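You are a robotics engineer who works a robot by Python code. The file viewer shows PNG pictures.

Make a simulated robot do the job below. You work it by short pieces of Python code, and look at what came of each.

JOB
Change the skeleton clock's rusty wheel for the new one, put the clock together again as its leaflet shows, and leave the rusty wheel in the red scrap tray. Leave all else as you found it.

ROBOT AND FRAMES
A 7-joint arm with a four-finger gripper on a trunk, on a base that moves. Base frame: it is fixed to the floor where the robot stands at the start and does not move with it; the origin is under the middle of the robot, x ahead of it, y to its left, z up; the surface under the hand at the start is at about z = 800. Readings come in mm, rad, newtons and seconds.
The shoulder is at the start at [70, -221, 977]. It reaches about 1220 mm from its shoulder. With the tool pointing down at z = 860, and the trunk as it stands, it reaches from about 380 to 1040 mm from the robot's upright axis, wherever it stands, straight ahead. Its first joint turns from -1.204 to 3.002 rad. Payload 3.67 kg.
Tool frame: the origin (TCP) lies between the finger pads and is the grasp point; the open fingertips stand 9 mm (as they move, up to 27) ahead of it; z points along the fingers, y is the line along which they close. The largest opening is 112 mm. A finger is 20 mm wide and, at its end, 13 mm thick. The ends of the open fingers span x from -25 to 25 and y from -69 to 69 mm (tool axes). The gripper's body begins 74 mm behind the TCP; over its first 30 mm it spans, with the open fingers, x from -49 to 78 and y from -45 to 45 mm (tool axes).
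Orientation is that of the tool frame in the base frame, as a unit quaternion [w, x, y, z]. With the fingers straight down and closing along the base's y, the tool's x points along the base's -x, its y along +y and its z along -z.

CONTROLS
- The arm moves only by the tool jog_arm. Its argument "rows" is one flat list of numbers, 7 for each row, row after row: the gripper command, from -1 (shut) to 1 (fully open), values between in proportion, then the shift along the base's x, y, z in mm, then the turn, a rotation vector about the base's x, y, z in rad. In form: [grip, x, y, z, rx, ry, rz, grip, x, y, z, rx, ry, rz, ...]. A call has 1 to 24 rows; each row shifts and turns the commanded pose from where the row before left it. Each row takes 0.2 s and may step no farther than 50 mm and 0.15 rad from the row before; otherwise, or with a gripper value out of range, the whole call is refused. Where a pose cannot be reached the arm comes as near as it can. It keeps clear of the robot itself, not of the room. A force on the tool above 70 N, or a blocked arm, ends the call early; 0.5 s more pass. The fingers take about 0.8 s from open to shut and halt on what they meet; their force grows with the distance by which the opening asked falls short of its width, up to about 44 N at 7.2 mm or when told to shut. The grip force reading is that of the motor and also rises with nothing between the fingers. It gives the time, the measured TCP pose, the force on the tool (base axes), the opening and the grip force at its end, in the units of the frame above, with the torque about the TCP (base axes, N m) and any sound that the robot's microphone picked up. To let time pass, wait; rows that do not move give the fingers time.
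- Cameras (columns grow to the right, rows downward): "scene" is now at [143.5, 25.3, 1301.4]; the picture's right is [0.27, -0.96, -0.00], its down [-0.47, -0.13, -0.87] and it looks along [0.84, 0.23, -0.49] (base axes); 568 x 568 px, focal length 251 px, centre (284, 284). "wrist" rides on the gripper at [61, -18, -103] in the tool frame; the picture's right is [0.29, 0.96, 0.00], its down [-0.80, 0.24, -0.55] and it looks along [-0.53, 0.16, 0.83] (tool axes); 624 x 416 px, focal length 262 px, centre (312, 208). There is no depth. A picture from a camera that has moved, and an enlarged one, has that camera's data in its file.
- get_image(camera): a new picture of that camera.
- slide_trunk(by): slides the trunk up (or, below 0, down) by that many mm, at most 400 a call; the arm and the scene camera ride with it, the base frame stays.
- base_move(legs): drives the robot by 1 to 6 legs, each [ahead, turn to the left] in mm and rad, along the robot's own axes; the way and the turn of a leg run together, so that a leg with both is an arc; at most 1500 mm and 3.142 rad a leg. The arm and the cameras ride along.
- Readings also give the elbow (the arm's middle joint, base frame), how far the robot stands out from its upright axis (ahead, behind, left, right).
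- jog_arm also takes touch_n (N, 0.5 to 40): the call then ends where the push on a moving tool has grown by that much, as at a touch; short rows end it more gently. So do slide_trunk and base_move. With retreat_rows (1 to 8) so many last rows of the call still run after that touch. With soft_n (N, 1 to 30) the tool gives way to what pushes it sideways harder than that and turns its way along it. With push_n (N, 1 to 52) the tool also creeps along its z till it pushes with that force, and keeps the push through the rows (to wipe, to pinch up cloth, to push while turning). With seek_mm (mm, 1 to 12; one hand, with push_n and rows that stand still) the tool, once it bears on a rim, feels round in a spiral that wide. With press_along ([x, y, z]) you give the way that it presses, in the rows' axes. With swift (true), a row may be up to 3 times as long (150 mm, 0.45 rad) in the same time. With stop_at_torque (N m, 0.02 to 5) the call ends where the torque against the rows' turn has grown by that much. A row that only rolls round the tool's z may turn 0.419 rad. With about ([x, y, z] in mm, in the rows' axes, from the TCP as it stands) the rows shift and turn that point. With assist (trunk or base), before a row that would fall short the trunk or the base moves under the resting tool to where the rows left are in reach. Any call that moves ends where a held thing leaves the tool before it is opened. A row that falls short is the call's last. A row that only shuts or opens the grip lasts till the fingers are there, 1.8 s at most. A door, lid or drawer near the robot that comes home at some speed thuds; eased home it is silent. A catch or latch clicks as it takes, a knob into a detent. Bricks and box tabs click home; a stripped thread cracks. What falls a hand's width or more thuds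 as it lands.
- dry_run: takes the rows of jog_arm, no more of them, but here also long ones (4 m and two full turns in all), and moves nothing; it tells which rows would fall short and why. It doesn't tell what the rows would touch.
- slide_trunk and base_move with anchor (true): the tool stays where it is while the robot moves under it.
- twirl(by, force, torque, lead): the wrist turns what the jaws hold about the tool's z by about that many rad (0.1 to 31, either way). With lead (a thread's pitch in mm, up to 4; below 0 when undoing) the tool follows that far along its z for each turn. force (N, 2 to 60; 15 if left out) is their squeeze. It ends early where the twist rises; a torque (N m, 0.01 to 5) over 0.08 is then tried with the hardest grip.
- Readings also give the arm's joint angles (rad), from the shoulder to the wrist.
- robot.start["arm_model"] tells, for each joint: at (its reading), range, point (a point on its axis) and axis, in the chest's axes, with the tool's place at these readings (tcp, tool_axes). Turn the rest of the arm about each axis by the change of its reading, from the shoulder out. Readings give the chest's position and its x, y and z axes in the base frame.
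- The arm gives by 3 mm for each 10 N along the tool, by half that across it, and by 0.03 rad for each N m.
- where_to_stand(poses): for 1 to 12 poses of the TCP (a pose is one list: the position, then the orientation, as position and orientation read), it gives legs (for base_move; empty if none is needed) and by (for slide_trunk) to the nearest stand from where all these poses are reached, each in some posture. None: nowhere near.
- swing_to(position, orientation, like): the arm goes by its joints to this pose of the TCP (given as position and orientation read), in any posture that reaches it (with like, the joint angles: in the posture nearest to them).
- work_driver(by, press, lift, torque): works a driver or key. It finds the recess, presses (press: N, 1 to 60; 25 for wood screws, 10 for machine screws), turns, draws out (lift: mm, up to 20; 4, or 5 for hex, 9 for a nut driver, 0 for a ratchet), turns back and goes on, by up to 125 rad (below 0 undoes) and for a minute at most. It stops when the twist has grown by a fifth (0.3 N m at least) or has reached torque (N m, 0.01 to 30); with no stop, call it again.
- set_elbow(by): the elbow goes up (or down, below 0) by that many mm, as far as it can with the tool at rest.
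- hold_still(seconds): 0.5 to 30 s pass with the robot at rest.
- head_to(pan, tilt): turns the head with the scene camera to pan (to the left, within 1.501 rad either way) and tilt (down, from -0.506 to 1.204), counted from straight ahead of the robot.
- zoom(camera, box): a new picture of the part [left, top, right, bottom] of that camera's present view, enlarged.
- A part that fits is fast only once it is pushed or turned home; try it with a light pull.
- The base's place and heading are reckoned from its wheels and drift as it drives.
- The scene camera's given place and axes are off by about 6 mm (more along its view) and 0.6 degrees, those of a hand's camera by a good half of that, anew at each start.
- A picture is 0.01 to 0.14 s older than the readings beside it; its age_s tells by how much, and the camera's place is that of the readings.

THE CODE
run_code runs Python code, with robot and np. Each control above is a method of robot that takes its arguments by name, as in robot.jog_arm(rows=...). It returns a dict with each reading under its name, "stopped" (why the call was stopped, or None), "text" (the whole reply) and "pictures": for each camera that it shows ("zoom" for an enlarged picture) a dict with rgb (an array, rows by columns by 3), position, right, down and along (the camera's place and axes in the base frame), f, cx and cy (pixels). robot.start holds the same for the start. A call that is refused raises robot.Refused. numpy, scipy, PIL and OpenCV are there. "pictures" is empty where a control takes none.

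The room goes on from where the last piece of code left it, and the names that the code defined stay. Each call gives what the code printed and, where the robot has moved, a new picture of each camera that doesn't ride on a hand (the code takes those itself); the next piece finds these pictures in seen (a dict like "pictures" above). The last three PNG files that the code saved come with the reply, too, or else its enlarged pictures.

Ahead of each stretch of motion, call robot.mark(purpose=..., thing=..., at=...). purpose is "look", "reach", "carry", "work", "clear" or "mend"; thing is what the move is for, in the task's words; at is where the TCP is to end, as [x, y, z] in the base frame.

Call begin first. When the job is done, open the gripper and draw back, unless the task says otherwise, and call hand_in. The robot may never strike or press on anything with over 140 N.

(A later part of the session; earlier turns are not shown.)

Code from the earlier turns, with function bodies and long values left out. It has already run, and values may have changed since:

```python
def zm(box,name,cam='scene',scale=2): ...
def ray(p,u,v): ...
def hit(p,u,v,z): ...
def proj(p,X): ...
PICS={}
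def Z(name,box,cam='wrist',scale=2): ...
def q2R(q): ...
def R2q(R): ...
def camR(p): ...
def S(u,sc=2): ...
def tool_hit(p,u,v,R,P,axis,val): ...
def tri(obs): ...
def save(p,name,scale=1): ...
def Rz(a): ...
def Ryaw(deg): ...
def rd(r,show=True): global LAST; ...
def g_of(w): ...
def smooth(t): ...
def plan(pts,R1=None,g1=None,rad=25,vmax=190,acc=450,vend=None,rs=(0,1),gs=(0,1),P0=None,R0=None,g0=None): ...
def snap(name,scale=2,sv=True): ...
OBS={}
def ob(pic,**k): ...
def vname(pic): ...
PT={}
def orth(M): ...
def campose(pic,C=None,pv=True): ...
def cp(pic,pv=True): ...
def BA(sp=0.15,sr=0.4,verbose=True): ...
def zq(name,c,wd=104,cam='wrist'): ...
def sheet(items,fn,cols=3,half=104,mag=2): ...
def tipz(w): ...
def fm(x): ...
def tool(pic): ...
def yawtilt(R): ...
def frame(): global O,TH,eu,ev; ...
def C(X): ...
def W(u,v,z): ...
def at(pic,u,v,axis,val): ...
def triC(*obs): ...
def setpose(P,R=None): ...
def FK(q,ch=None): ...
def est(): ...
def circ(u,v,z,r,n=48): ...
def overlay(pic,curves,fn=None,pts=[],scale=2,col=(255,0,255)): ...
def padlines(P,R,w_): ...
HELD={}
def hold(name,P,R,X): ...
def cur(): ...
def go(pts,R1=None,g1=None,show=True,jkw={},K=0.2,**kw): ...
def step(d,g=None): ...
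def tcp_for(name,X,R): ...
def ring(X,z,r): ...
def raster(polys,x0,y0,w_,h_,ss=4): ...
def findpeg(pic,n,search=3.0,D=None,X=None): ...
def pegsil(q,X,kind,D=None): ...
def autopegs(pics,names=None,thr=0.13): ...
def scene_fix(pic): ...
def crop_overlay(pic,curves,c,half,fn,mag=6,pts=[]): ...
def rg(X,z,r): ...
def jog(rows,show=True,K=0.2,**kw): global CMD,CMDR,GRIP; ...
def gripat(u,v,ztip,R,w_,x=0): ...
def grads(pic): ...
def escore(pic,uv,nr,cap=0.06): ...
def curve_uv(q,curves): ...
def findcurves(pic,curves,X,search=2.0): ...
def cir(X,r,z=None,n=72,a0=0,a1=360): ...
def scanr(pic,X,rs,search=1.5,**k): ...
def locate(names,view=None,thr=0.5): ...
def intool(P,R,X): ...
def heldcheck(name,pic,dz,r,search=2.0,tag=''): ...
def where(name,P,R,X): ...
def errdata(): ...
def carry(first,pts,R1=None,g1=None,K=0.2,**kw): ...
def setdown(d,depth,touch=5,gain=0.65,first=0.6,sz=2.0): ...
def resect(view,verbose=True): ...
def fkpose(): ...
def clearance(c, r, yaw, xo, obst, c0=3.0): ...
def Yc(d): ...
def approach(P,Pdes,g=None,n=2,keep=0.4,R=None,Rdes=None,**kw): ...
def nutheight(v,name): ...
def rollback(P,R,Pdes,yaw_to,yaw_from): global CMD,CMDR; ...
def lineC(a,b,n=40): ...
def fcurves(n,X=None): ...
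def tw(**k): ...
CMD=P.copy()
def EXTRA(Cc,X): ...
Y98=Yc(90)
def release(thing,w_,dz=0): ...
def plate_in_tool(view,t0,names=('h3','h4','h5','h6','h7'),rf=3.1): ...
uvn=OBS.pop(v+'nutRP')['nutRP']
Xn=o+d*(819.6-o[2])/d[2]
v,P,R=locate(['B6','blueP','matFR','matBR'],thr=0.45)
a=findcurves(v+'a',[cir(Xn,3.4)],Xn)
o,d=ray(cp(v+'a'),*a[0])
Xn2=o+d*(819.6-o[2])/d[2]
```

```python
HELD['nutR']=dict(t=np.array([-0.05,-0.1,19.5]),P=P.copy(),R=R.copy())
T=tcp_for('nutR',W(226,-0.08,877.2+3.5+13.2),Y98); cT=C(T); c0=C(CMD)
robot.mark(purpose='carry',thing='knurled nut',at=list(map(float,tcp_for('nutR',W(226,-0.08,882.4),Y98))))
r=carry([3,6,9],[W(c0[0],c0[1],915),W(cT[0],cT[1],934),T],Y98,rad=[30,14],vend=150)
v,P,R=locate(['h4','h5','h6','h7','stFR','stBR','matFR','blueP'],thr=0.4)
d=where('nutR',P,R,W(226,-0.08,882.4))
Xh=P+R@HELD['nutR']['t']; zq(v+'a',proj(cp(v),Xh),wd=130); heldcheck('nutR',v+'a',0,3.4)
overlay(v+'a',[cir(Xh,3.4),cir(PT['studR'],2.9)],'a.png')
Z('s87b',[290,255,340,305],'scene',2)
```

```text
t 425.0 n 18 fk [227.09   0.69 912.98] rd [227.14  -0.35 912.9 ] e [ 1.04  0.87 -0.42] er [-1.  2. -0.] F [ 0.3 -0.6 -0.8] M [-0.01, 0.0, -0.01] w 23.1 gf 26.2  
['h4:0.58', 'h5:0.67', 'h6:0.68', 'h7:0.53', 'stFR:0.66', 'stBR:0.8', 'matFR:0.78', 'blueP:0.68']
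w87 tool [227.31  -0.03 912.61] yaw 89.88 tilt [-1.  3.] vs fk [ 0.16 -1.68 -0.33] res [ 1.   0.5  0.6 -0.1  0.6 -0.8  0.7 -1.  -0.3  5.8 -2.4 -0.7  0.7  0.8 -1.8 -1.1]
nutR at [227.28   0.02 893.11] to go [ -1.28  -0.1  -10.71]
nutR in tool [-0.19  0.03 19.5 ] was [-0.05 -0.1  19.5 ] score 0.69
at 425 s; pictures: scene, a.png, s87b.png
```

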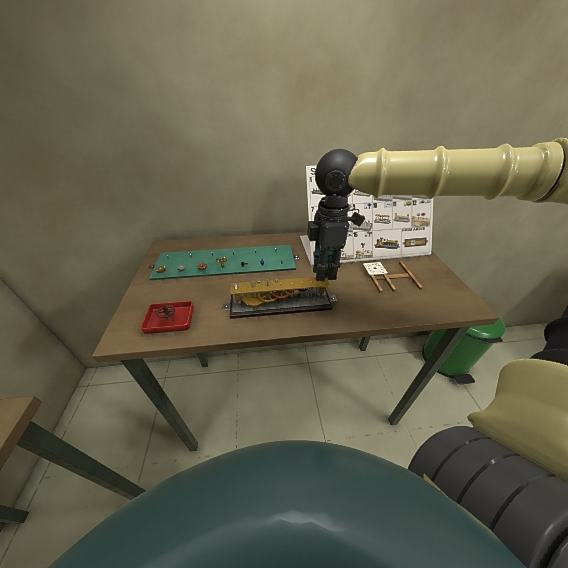

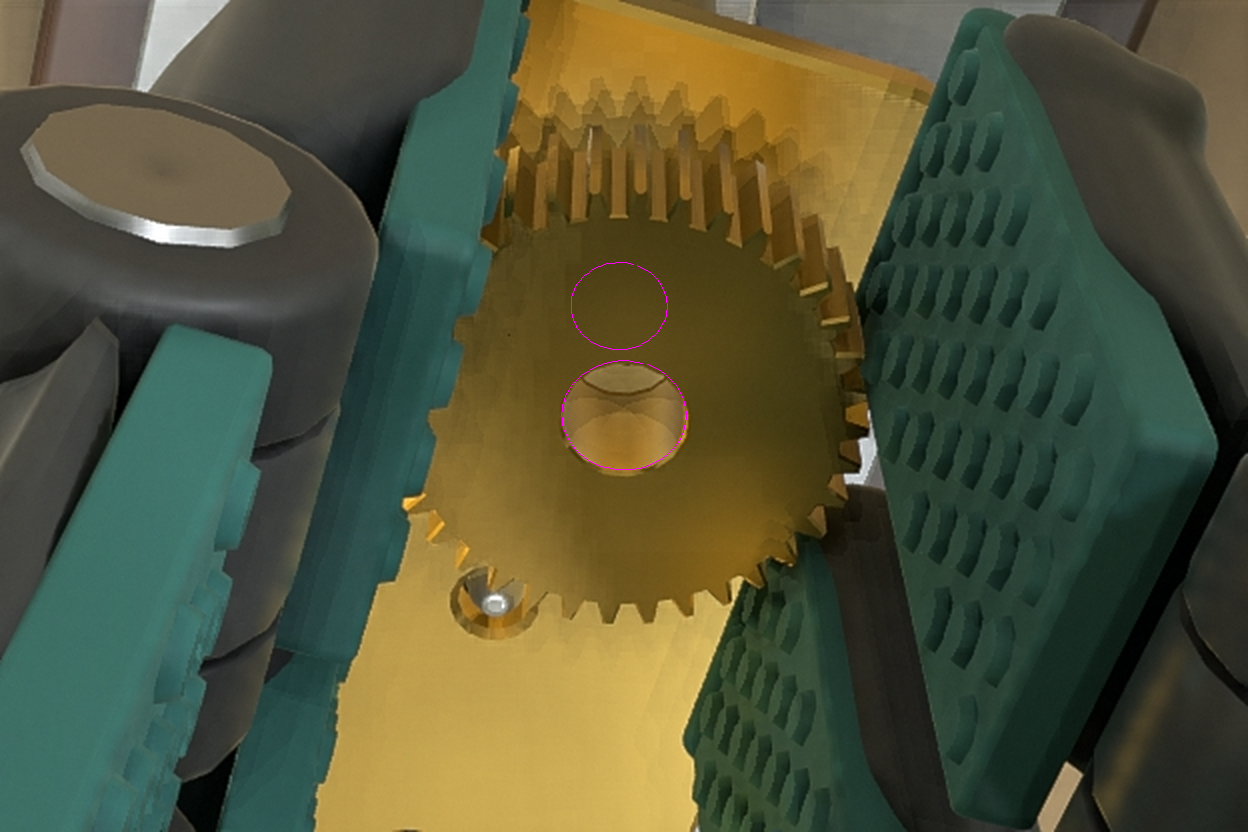

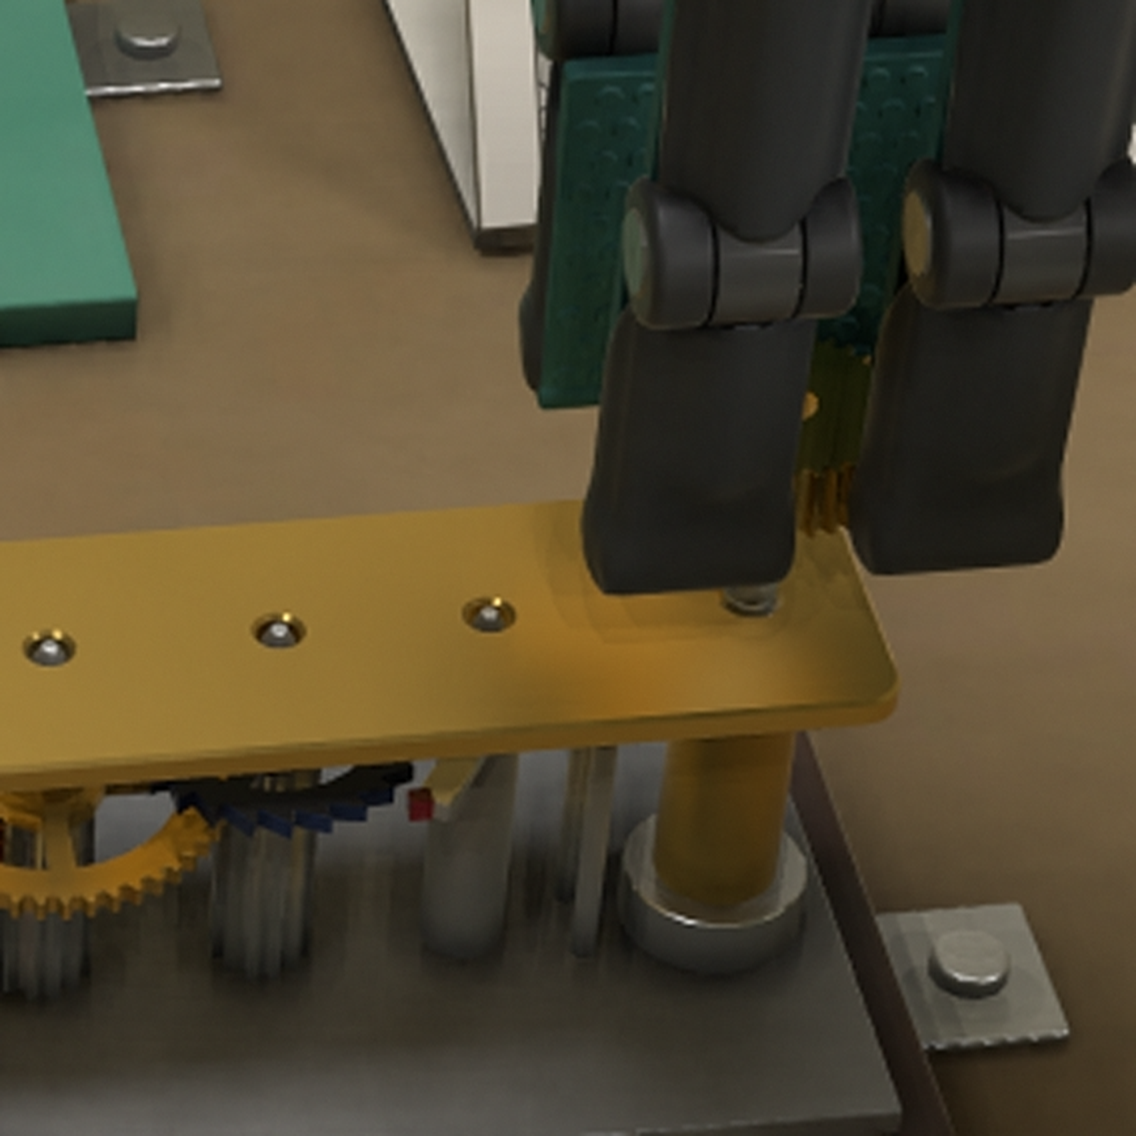

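```python
r=setdown(d,14,touch=5,gain=0.6,sz=1.7)
v,P,R=locate(['h4','h5','h6','h7','stFR','stBR','matFR','blueP'],thr=0.4)
d=where('nutR',P,R,W(226,-0.08,882.4))
Xh=P+R@HELD['nutR']['t']; zq(v+'a',proj(cp(v),Xh),wd=130); heldcheck('nutR',v+'a',0,3.4)
overlay(v+'a',[cir(Xh,3.4),cir(PT['studR'],2.9)],'a.png')
```

```text
t 427.1 n 9 fk [225.21   0.41 901.44] rd [225.14  -0.86 900.8 ] e [-0.28  0.47  0.  ] er [-3.  4. -0.] F [ 2.1 -2.4 -1.1] M [-0.07, 0.0, 0.01] w 23.1 gf 26.9 stopped in row 8 (touch) 
['h4:0.55', 'h5:0.63', 'h6:0.67', 'h7:0.75', 'stFR:0.61', 'stBR:0.79', 'matFR:0.77', 'blueP:0.67']
w88 tool [225.97  -0.03 901.6 ] yaw 89.87 tilt [-3.  4.] vs fk [ 0.58 -1.63 -0.35] res [ 1.1  0.4  0.4  0.1  0.9 -0.6  0.6 -0.6 -0.2  5.6 -2.6 -1.   0.4  0.7 -1.7 -1.1]
nutR at [225.96  -0.01 882.1 ] to go [ 0.04 -0.07  0.3 ]
nutR in tool [ 0.09 -0.11 19.5 ] was [-0.05 -0.1  19.5 ] score 0.58
at 427 s; pictures: scene, a.png
```

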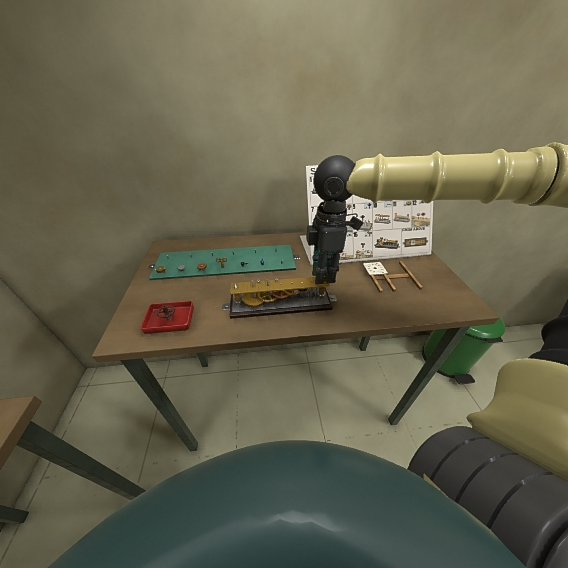

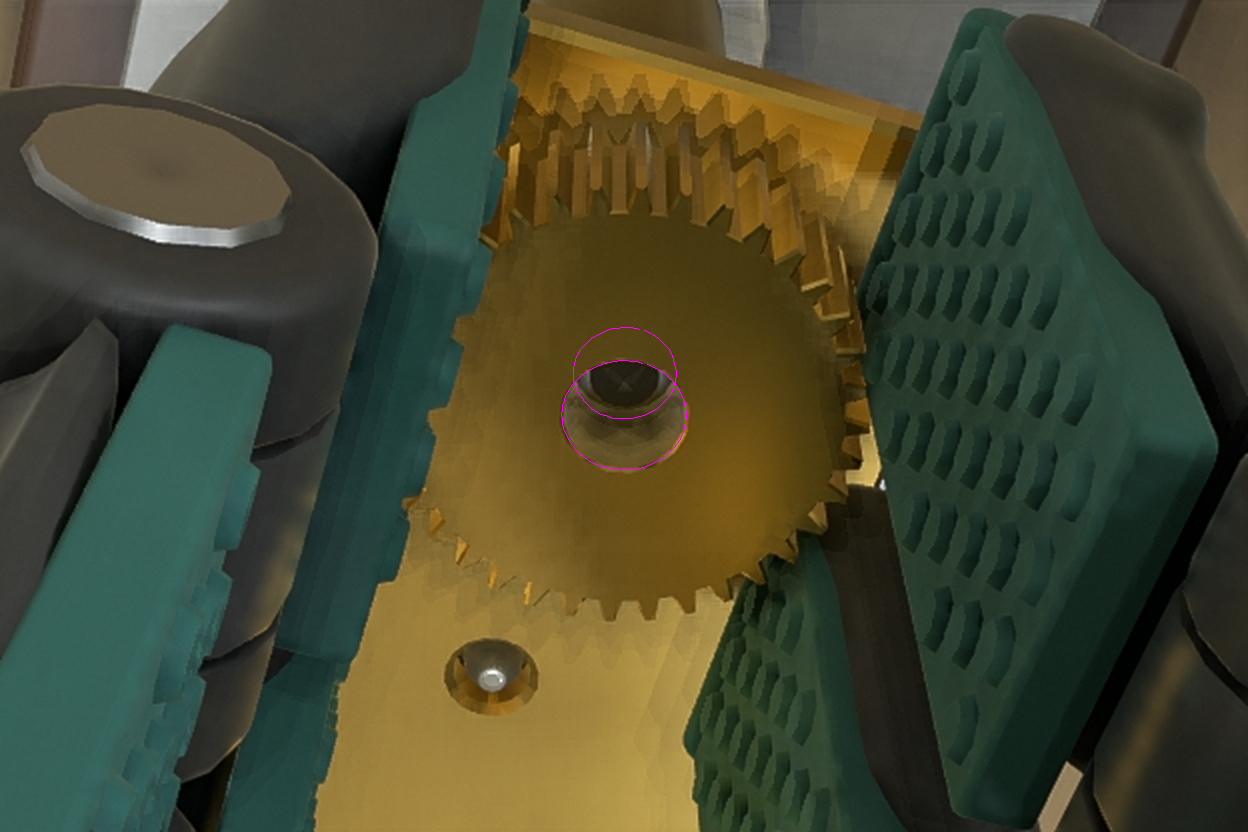

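```python
robot.mark(purpose='work',thing='knurled nut',at=list(map(float,W(226,-0.08,897.4))))
rt1=tw(by=31,force=20,torque=0.3,lead=1)
print(rt1['text'][-420:])
v,P,R=locate(['h4','h5','h6','h7','stFR','stBR','matFR','blueP'],thr=0.4)
zn=nutheight(v,'nutR')
overlay(v+'nut',[cir(W(226,-0.08,zn),3.45)],'a.png')
```

```text
{'stopped': None, 'time_s': 489.3, 'position': [686.0, -53.9, 896.4], 'orientation': [-0.003, 0.987, 0.16, 0.006], 'wrist_force': [-0.8, -0.3, 0.1], 'mean force': [0.6, -0.4, -0.4], 'moment': [-0.01, 0.0, 0.0], 'grip_width': 35.1, 'grip_force': 0.2, 'joint angles': [2.812, -0.269, -0.384, 2.243, 0.559, -0.747, 2.508], 'elbow': [341.2, 28.4, 1445.3], 'fingers rolled': 20.246, 'strokes': 7}
: 0.2
joint angles: [2.812, -0.269, -0.384, 2.243, 0.559, -0.747, 2.508]
elbow: [341.2, 28.4, 1445.3]
trunk travel left (down, up): [-429.0, 411.0]
robot x, y, heading: [62.8, 13.8, 0.414]
stands out: [634.0, 280.0, 300.0, 382.0]
chest position: [61.4, 12.6, 980.9]
chest axes: [[0.9161, 0.401, -0.0001], [-0.401, 0.9161, 0.0003], [0.0002, -0.0002, 1.0]]
head pan, tilt: [-0.379, 0.721]
fingers rolled: 20.246
strokes: 7
['h4:0.82', 'h5:0.82', 'h6:0.79', 'h7 NO 0.22', 'stFR NO 0.13', 'stBR:0.79']
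w89 tool [225.57  -0.4  898.08] yaw -170.22 tilt [  6. -10.] vs fk [ 0.53 -1.22  0.27] res [-0.5  0.1  0.  -0.2  0.4 -0.2  0.3  0.8]
nut top [(0.61, 878.3), (0.61, 878.4), (0.61, 878.5)]
at 489 s; pictures: scene, a.png
```

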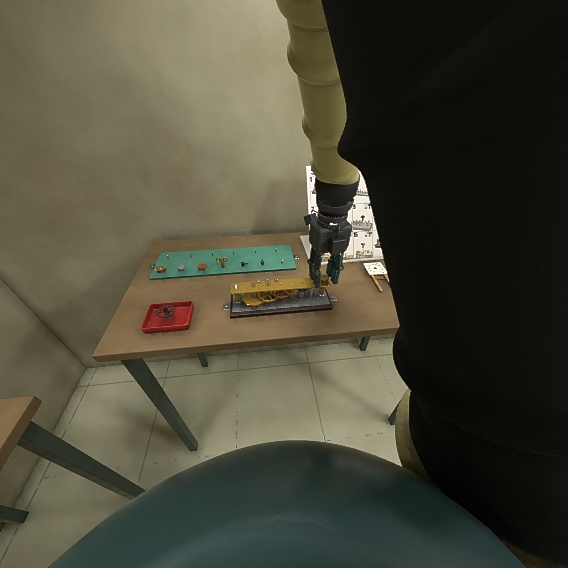

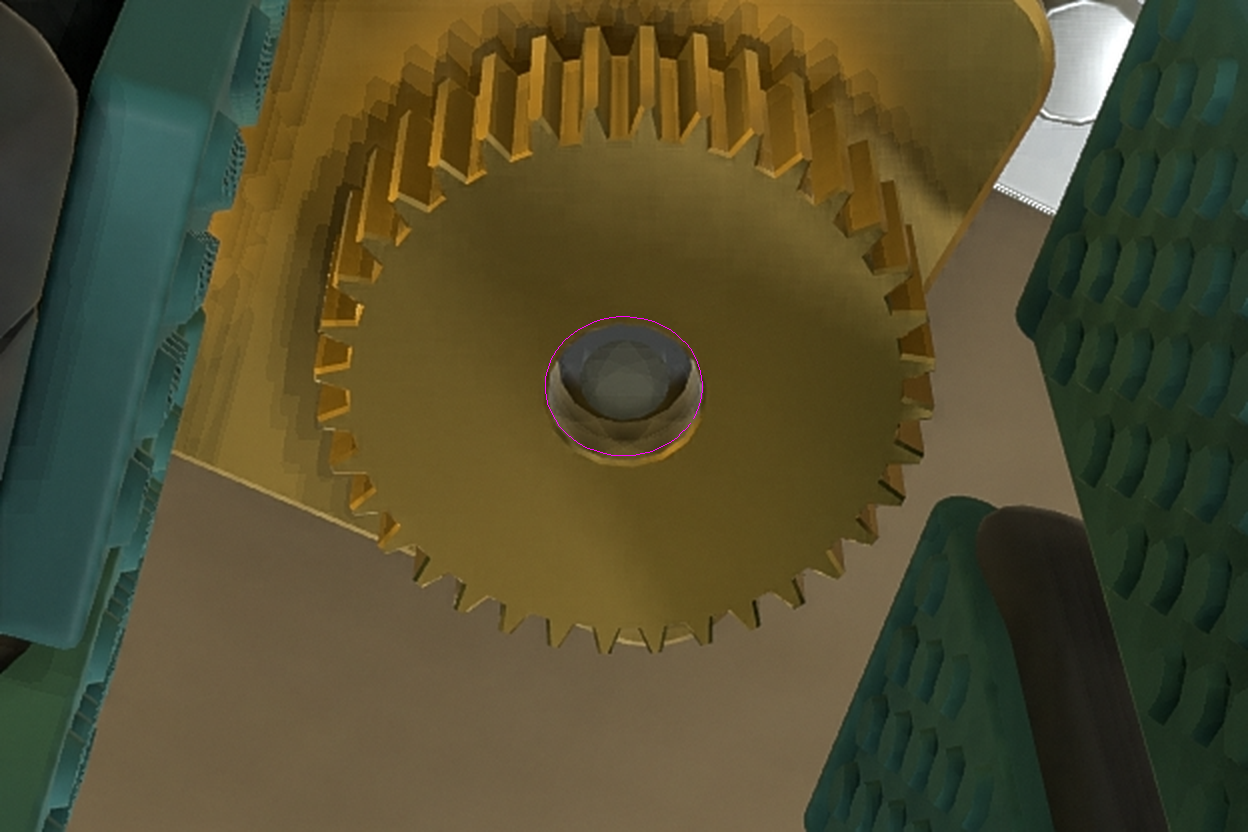

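```python
rt2=tw(by=16,force=20,torque=0.3,lead=1)
print(rt2['text'][-320:])
v,P,R=locate(['h4','h5','h6','h7','stFR','stBR','matFR','blueP'],thr=0.45)
zn=nutheight(v,'nutR')
overlay(v+'nut',[cir(W(226,-0.08,877.9),3.45)],'a.png')
Z('s90b',[290,262,340,312],'scene',2)
```

```text
{'stopped': 'the twist at the wrist rose to the torque asked for', 'time_s': 522.0, 'position': [685.9, -55.5, 895.1], 'orientation': [-0.006, 0.516, 0.856, 0.007], 'wrist_force': [1.5, -0.5, -0.3], 'mean force': [0.02, 0.19, 0.1], 'moment': [0.0, -0.02, 0.01], 'grip_width': 35.1, 'grip_force': 0.2, 'joint angles': [2.904, 0.093, -0.166, 2.238, -0.056, -0.653, 1.36], 'elbow': [382.4, -147.9, 1474.4], 'fingers rolled': 5.166, 'strokes': 4}
heading: [62.8, 13.8, 0.414]
stands out: [607.0, 280.0, 300.0, 368.0]
chest position: [61.5, 12.5, 981.1]
chest axes: [[0.9161, 0.401, -0.0001], [-0.401, 0.9161, 0.0003], [0.0003, -0.0003, 1.0]]
head pan, tilt: [-0.379, 0.721]
fingers rolled: 5.166
strokes: 4
stopped: the twist at the wrist rose to the torque asked for
['h5:0.78', 'h6:0.89', 'h7:0.8', 'stFR NO 0.38', 'stBR NO 0.15', 'matFR:0.76']
w90 tool [226.57   0.18 895.34] yaw -70.79 tilt [18.  2.] vs fk [-0.06 -1.5  -0.24] res [ 0.2  0.2 -0.2  0.4 -0.4  0.   0.4 -1. ]
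nut top [(0.59, 878.3), (0.58, 878.2), (0.58, 878.4)]
at 522 s; pictures: scene, a.png, s90b.png
```

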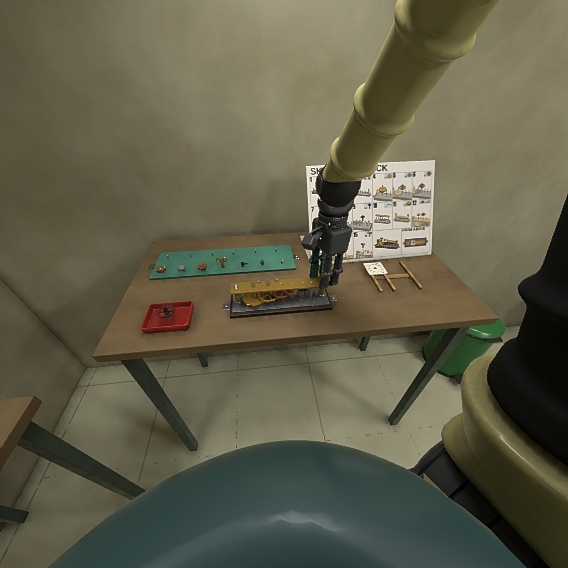

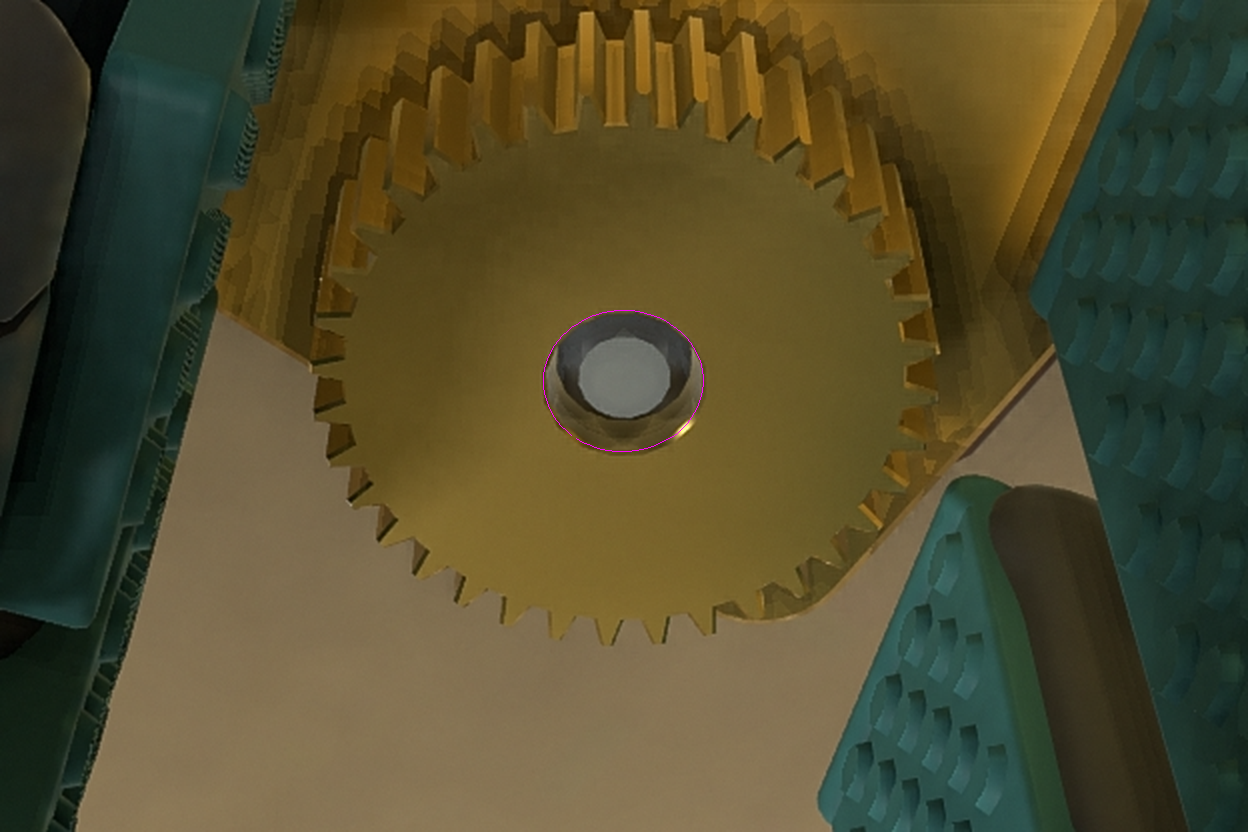

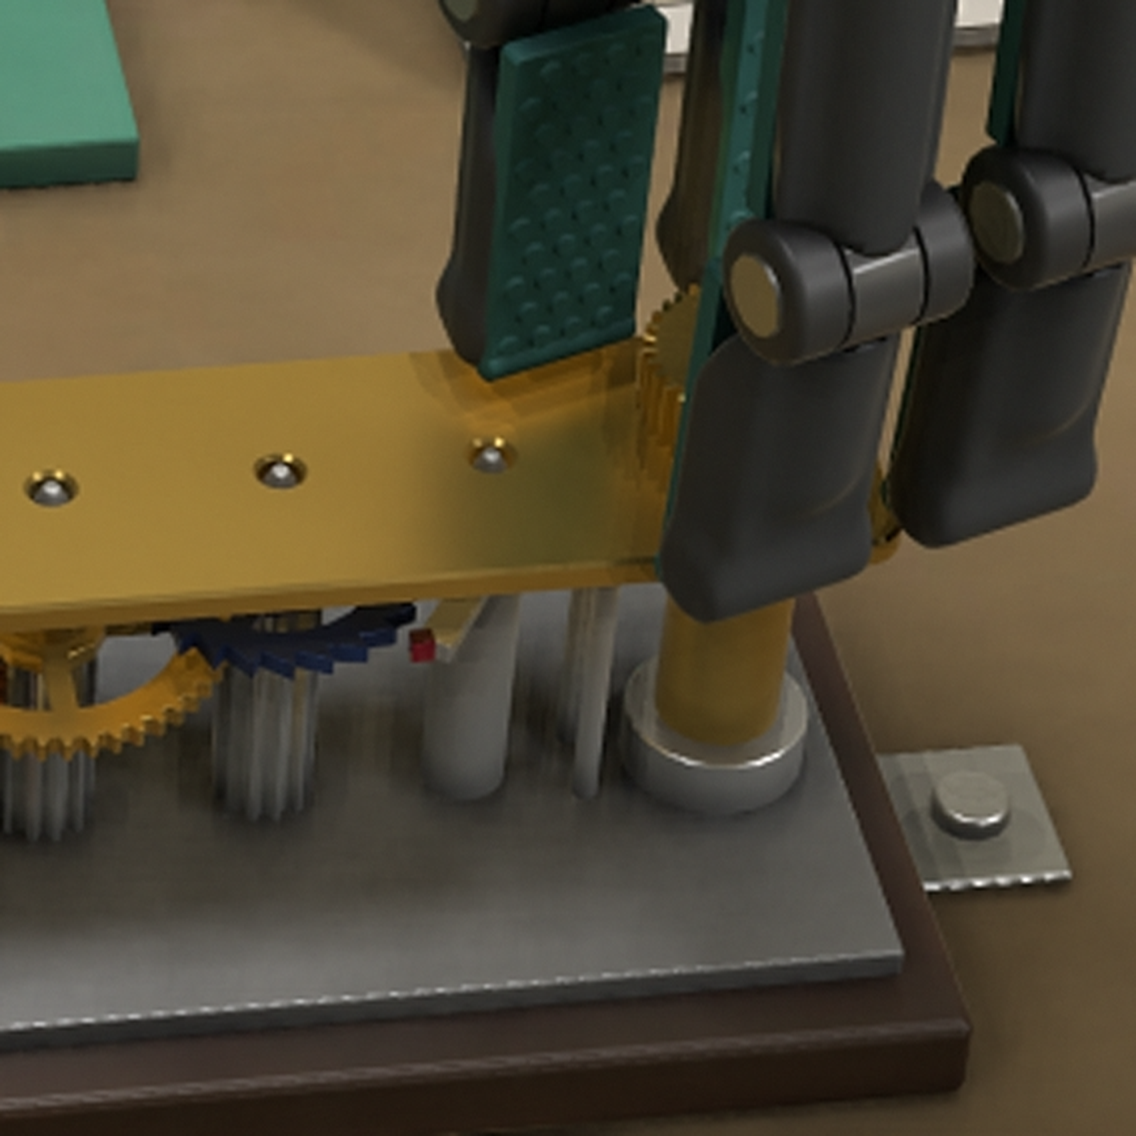

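```python
ks=[k for k in PICS if 'nut' in k]; print(ks)
def nutvsstud(pic,name):
    X=PT[name]; 
    a=findcurves(pic,[cir(X,3.45)],X,1.2); S=np.r_[X[:2],877.2]; b=findcurves(pic,[cir(S,1.95)],S,1.2)
    q=cp(pic); o,d=ray(q,*b[0]); S2=o+d*(877.2-o[2])/d[2]
    o,d=ray(q,*a[0]); 
    # height at which the ray of the nut's hole is over the stud
    t=((S2-o)[:2]@d[:2])/(d[:2]@d[:2]); Y=o+d*t
    return round(Y[2],2),round(a[1],2),round(b[1],2),round(float(np.linalg.norm((Y-S2)[:2])),2)
for k in ks:
    try:
        q=cp(k); 
        for nm in ('nutL','nutR'):
            uv=proj(q,PT[nm]); 
            if 100<uv[0]<520 and 60<uv[1]<360 and np.linalg.norm(q['position']-PT[nm])<200: print(k,nm,nutvsstud(k,nm))
    except Exception as e: pass
```

```text
['w9nutL', 'w10nutL', 'w23nutR', 'w28nutL', 'w29nutL', 'w30nutL', 'w34nutL', 'w35nutL', 'w37nut', 'w38nut', 'w39nut', 'w40nut', 'w44nutR', 'w45nut', 'w46nut', 'w65nutLP', 'w84nutRP', 'w85nutRP', 'w89nut', 'w90nut']
w9nutL nutL (np.float64(877.55), 0.54, 0.81, 0.01)
w10nutL nutL (np.float64(877.62), 0.54, 0.81, 0.1)
w28nutL nutL (np.float64(877.59), 0.49, 0.81, 0.07)
w29nutL nutL (np.float64(877.48), 0.51, 0.81, 0.04)
w30nutL nutL (np.float64(877.51), 0.51, 0.81, 0.04)
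w34nutL nutL (np.float64(877.78), 0.68, 0.83, 0.14)
w35nutL nutL (np.float64(877.69), 0.66, 0.83, 0.12)
w37nut nutL (np.float64(878.86), 0.73, 0.88, 0.11)
w38nut nutL (np.float64(880.69), 0.41, 0.42, 0.04)
w39nut nutL (np.float64(877.87), 0.2, 0.41, 0.02)
w40nut nutL (np.float64(874.33), 0.21, 0.24, 0.17)
w44nutR nutR (np.float64(878.1), 0.61, 0.77, 0.04)
w45nut nutR (np.float64(880.03), 0.61, 0.58, 0.04)
w46nut nutR (np.float64(877.54), 0.22, 0.17, 0.23)
w89nut nutR (np.float64(878.31), 0.66, 0.52, 0.03)
w90nut nutR (np.float64(878.01), 0.59, 0.82, 0.03)
at 522 s; pictures: none, as the robot has not moved
```

```python
CMD=P.copy(); CMDR=R.copy(); GRIP=g_of(35)
robot.mark(purpose='clear',thing='knurled nut',at=list(map(float,CMD+[0,0,20])))
Tn=PT['nutLP']+[0,0,19.7]; c0=C(CMD); cT=C(Tn); Rn=Yc(-30)
rows=[step((0,0,4)),step((0,0,10))]+plan([W(c0[0],c0[1],932),W(cT[0],cT[1],915),Tn+[0,0,12]],Rn,g_of(36),rad=[18,35],P0=CMD+[0,0,14],rs=(0.05,0.8),vend=250,vmax=210)
print(len(rows),robot.dry_run(rows=[float(x) for r_ in rows[:24] for x in r_])['text'][:400])
robot.mark(purpose='reach',thing='knurled nut',at=list(map(float,Tn)))
r=jog(rows); print(r['joint angles'],r['elbow'])
v,P,R=locate(['B2','B3','matFL','hourP','ratP'],thr=0.45)
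zq(v+'a',proj(cp(v),PT['nutLP']),wd=200)
a=findcurves(v+'a',[cir(PT['nutLP'],3.4)],PT['nutLP']); o,d=ray(cp(v+'a'),*a[0]); Xn=o+d*(819.6-o[2])/d[2]; print(a[1],C(Xn),intool(P,R,Xn))
overlay(v+'a',[cir(Xn,3.4),cir(Xn,13.5)]+padlines(P,R,36),'a.png')
```

```text
21 every row is in reach
t 526.7 n 21 fk [-244.83  168.65  852.26] rd [-244.21  167.7   851.9 ] e [-2.31 -1.44  0.96] er [ 0. -2. -7.] F [ 0.5 -0.5  0. ] M [0.0, -0.02, 0.0] w 35.1 gf 0.1  
[2.339, -0.222, 0.368, 1.337, -0.141, -0.988, 1.283] [516.8, 106.5, 1307.8]
['B2 NO None', 'B3 NO None', 'matFL:0.66', 'hourP:0.58', 'ratP NO 0.39']
w91 tool [-244.31  168.71  852.14] yaw -30.54 tilt [ 2. -2.] vs fk [ 1.01 -0.81 -0.35] res [-0.   0.6 -0.2 -0.8]
0.6239118493877212 [-241.66  170.49  819.6 ] [-2.84 -1.46 32.54]
at 527 s; pictures: scene, a.png
```

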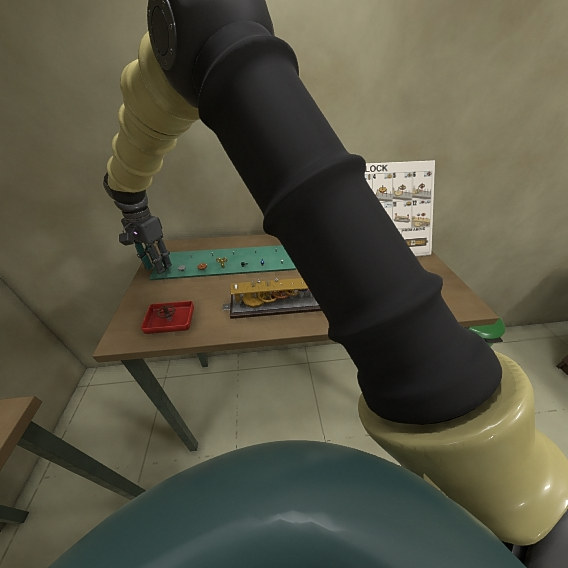

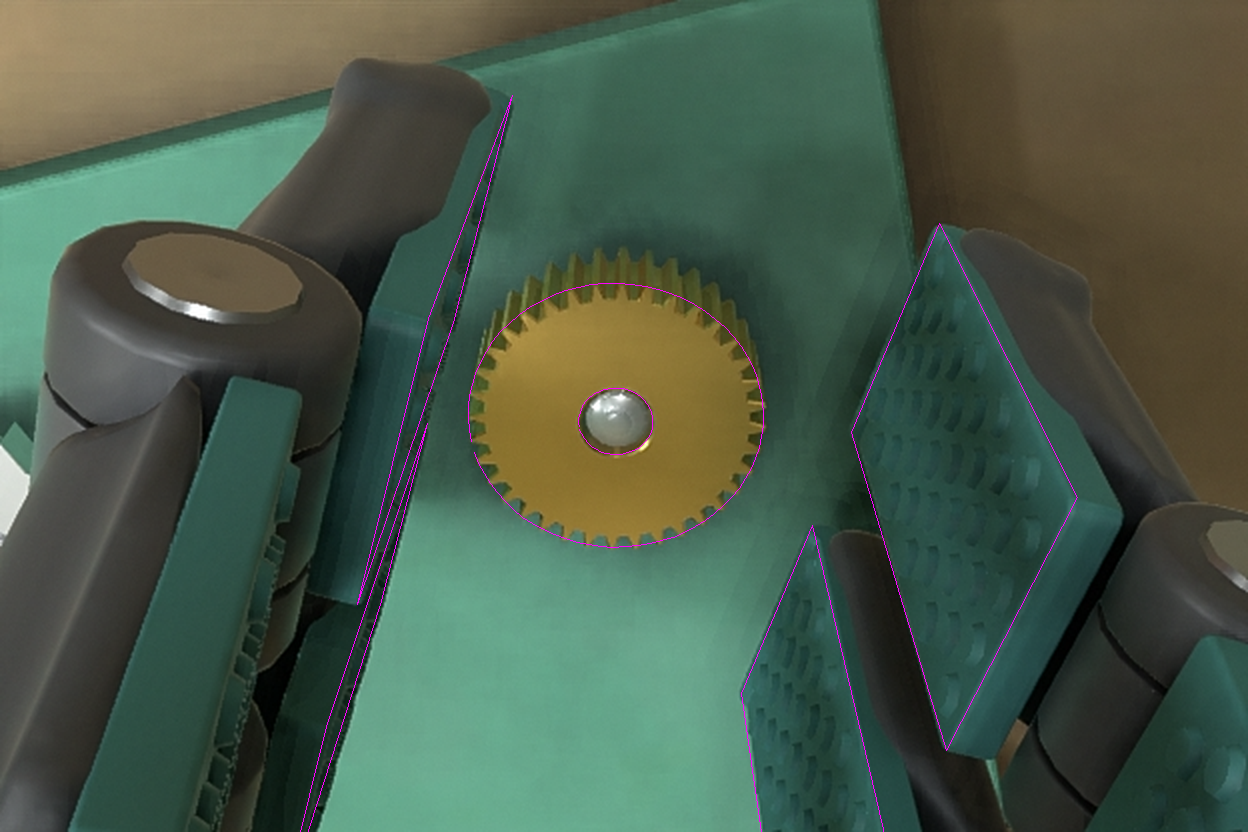

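```python
PT['nutLP2']=Xn.copy()
r=approach(P,Xn+[0,0,19.9],g_of(35),n=3,keep=0.5)
v,P,R=locate(['matFL','hourP','ratP'],thr=0.45)
zq(v+'a',proj(cp(v),Xn),wd=150)
a=findcurves(v+'a',[cir(Xn,3.4)],Xn); o,d=ray(cp(v+'a'),*a[0]); Xn=o+d*(819.6-o[2])/d[2]; print(a[1],C(Xn),intool(P,R,Xn))
overlay(v+'a',[cir(Xn,3.4),cir(Xn,13.5)]+padlines(P,R,35),'a.png')
```

```text
t 527.7 n 3 fk [-241.31  172.89  840.53] rd [-240.89  172.26  840.3 ] e [-0.31  1.86  1.35] er [ 2. -3. -7.] F [0.9 0.3 0.3] M [0.02, 0.02, -0.03] w 35.1 gf 0.0  
['matFL:0.64', 'hourP:0.55', 'ratP NO 0.42']
w92 tool [-240.95  171.91  840.23] yaw -30.56 tilt [ 3. -3.] vs fk [ 0.64 -1.53 -0.39] res [-0.2  0.3 -0.1 -0.6]
0.607955470693388 [-241.66  170.56  819.6 ] [ 1.55 -0.16 20.63]
at 528 s; pictures: scene, a.png
```

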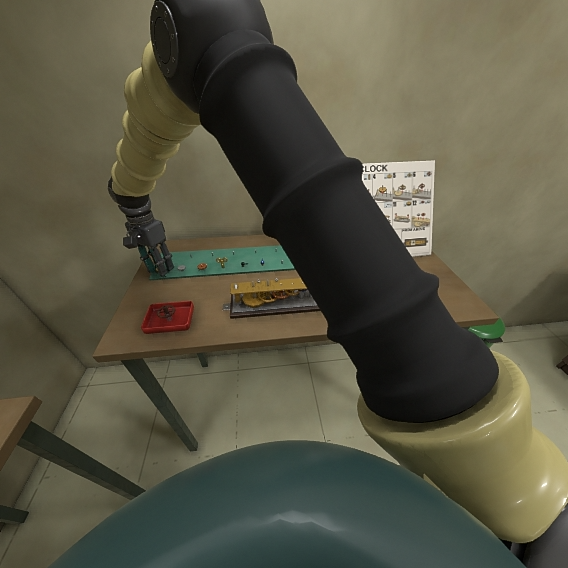

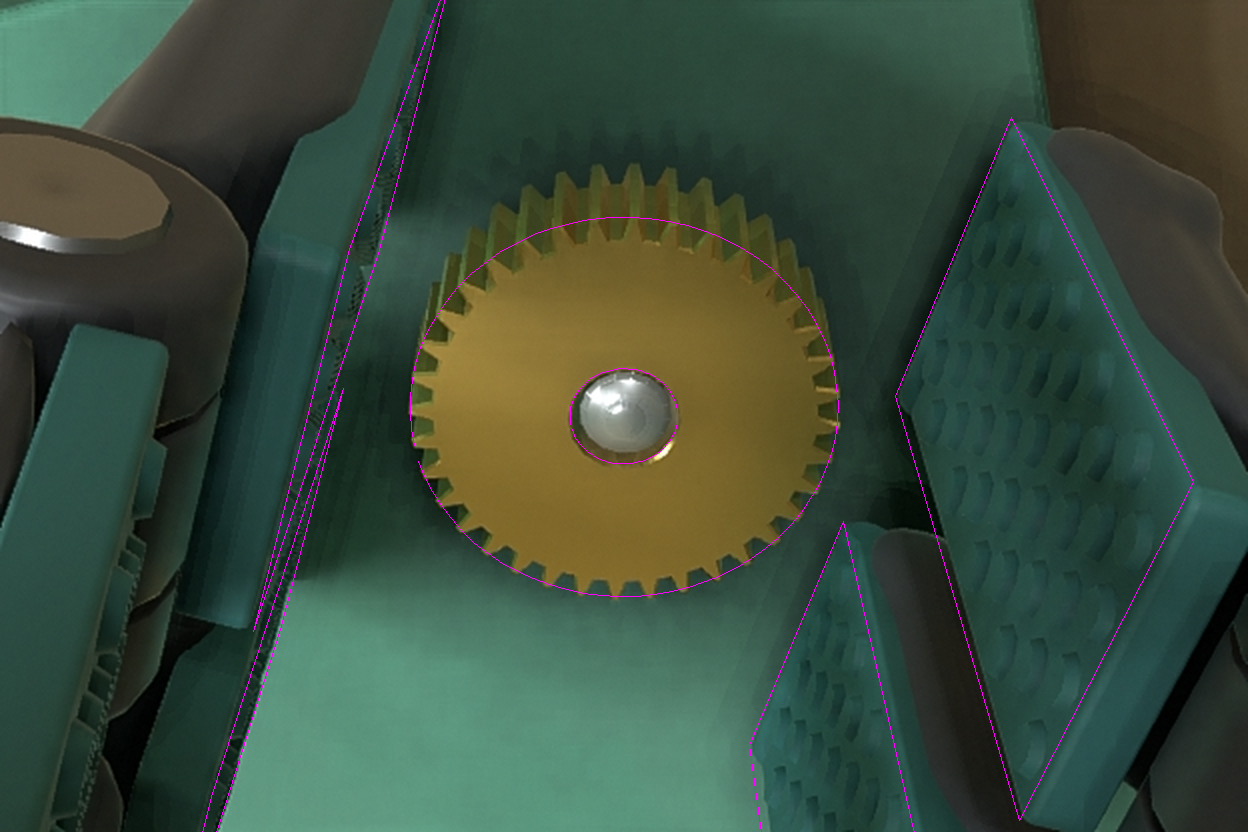

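```python
r=jog([step((-0.7,-0.8,-0.2),g_of(29)),step((0,0,0),g_of(17))],K=0)
v,P,R=locate(['matFL','hourP'],thr=0.45)
zq(v+'a',proj(cp(v),Xn),wd=104)
a=findcurves(v+'a',[cir(Xn,3.4)],Xn); o,d=ray(cp(v+'a'),*a[0]); Xn2=o+d*(819.6-o[2])/d[2]; print(a[1],intool(P,R,Xn2))
overlay(v+'a',[cir(Xn2,3.4),cir(Xn2,13.5)],'a.png')
```

```text
t 528.7 n 2 fk [-242.59  170.45  840.18] rd [-241.97  169.79  840.6 ] e [-0.89  0.22  1.2 ] er [-0. -2.  5.] F [ 0.4 -0.1 -0.2] M [0.0, 0.0, 0.0] w 22.9 gf 29.9  
['matFL:0.67', 'hourP:0.56']
w93 tool [-242.2   170.4   839.46] yaw -29.99 tilt [ 2. -2.] vs fk [ 0.87 -0.63 -0.16] res [-0.1  1.2 -0.1 -1.4]
0.6288426793839178 [ 0.02 -0.1  19.86]
at 529 s; pictures: scene, a.png
```

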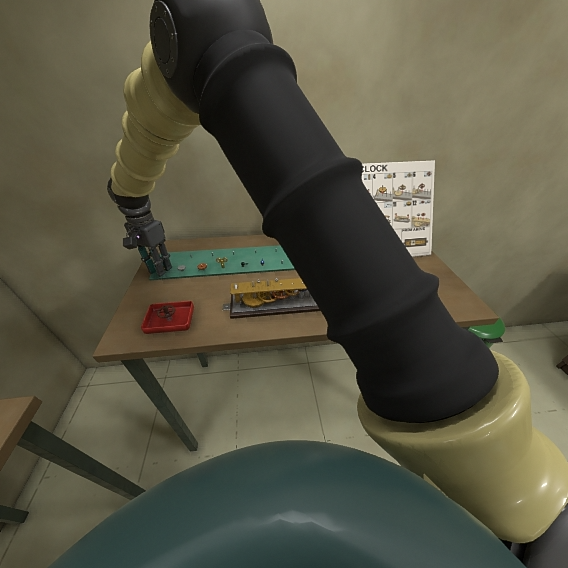

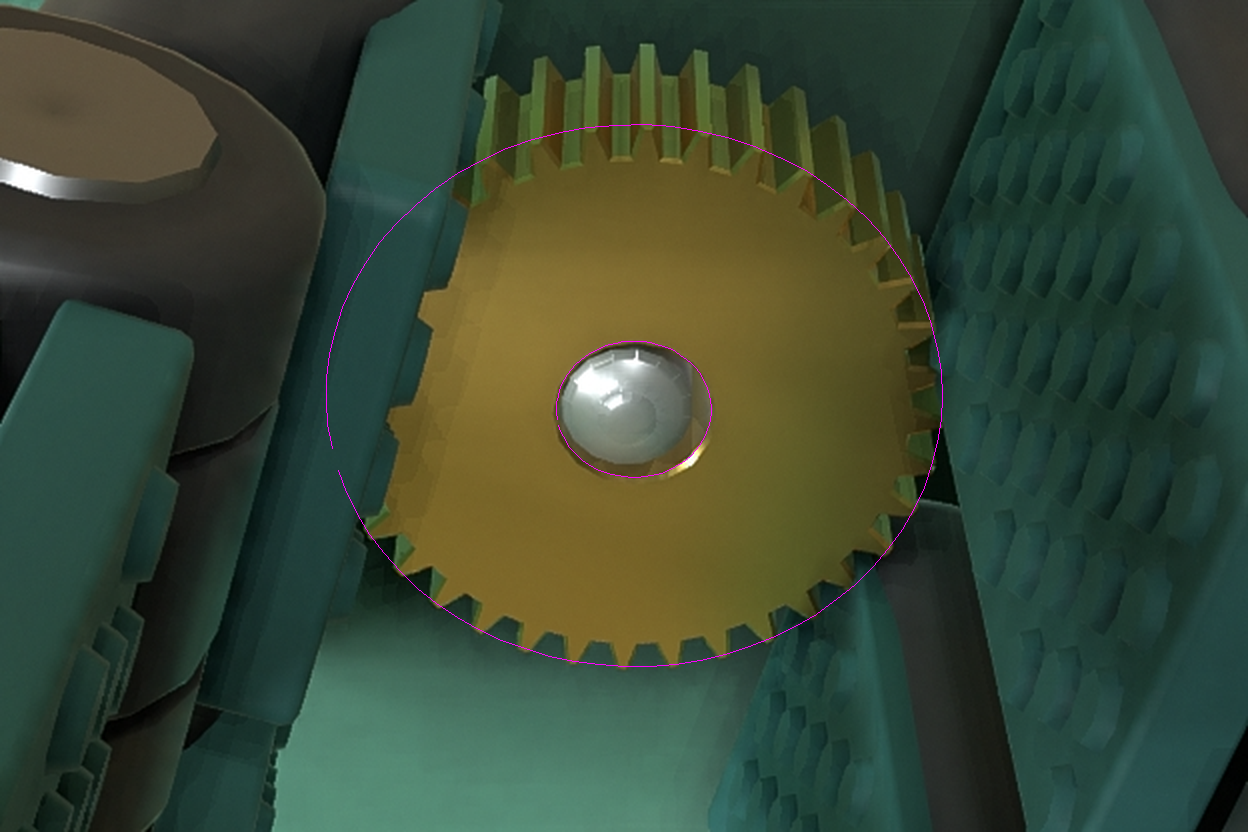

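```python
HELD['nutL']=dict(t=np.array([0.0,-0.08,19.9]),P=P.copy(),R=R.copy()); Rn=Yc(-30)
T=tcp_for('nutL',W(0,-0.05,877.2+3.5+13.2),Rn); cT=C(T); c0=C(CMD)
robot.mark(purpose='carry',thing='knurled nut',at=list(map(float,tcp_for('nutL',W(0,-0.05,882.2),Rn))))
r=carry([3,6,9],[W(c0[0],c0[1],915),W(cT[0],cT[1],934),T],Rn,rad=[30,14],vend=150)
v,P,R=locate(['h4','h5','stFL','stBL','hourP','blueP','B4','B5','B6','B3','F7'],thr=0.45)
d=where('nutL',P,R,W(0,-0.05,882.2))
Xh=P+R@HELD['nutL']['t']; zq(v+'a',proj(cp(v),Xh),wd=130); heldcheck('nutL',v+'a',0,3.4)
overlay(v+'a',[cir(Xh,3.4),cir(PT['studL'],2.9)],'a.png')
overlay(v,[cir(PT[n],2) for n in ['kpin','cpin','dialL','dialR']],'b.png')
```

```text
t 532.9 n 19 fk [ -1.14   0.2  913.47] rd [ -0.9   -0.82 913.1 ] e [-1.07  0.21 -0.33] er [-3. -6.  3.] F [ 0.4  0.4 -0.5] M [0.01, -0.01, -0.01] w 22.9 gf 26.3  
['h4:0.69', 'h5:0.65', 'stFL:0.84', 'stBL:0.52', 'hourP:0.55', 'blueP:0.65', 'B4 NO None', 'B5 NO None', 'B6 NO None', 'B3 NO None', 'F7 NO None']
w94 tool [ -0.6   -0.43 913.58] yaw -29.93 tilt [-1. -7.] vs fk [ 0.66 -1.56 -0.13] res [-0.4 -1.3 -0.1 -1.  -1.3  0.8 15.1 15.1  0.6 -4.4 -1.2  0.9]
nutL at [ -0.49  -0.34 893.68] to go [  0.49   0.29 -11.48]
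nutL in tool [-0.15 -0.21 19.9 ] was [ 0.   -0.08 19.9 ] score 0.61
at 533 s; pictures: scene, a.png, b.png
```

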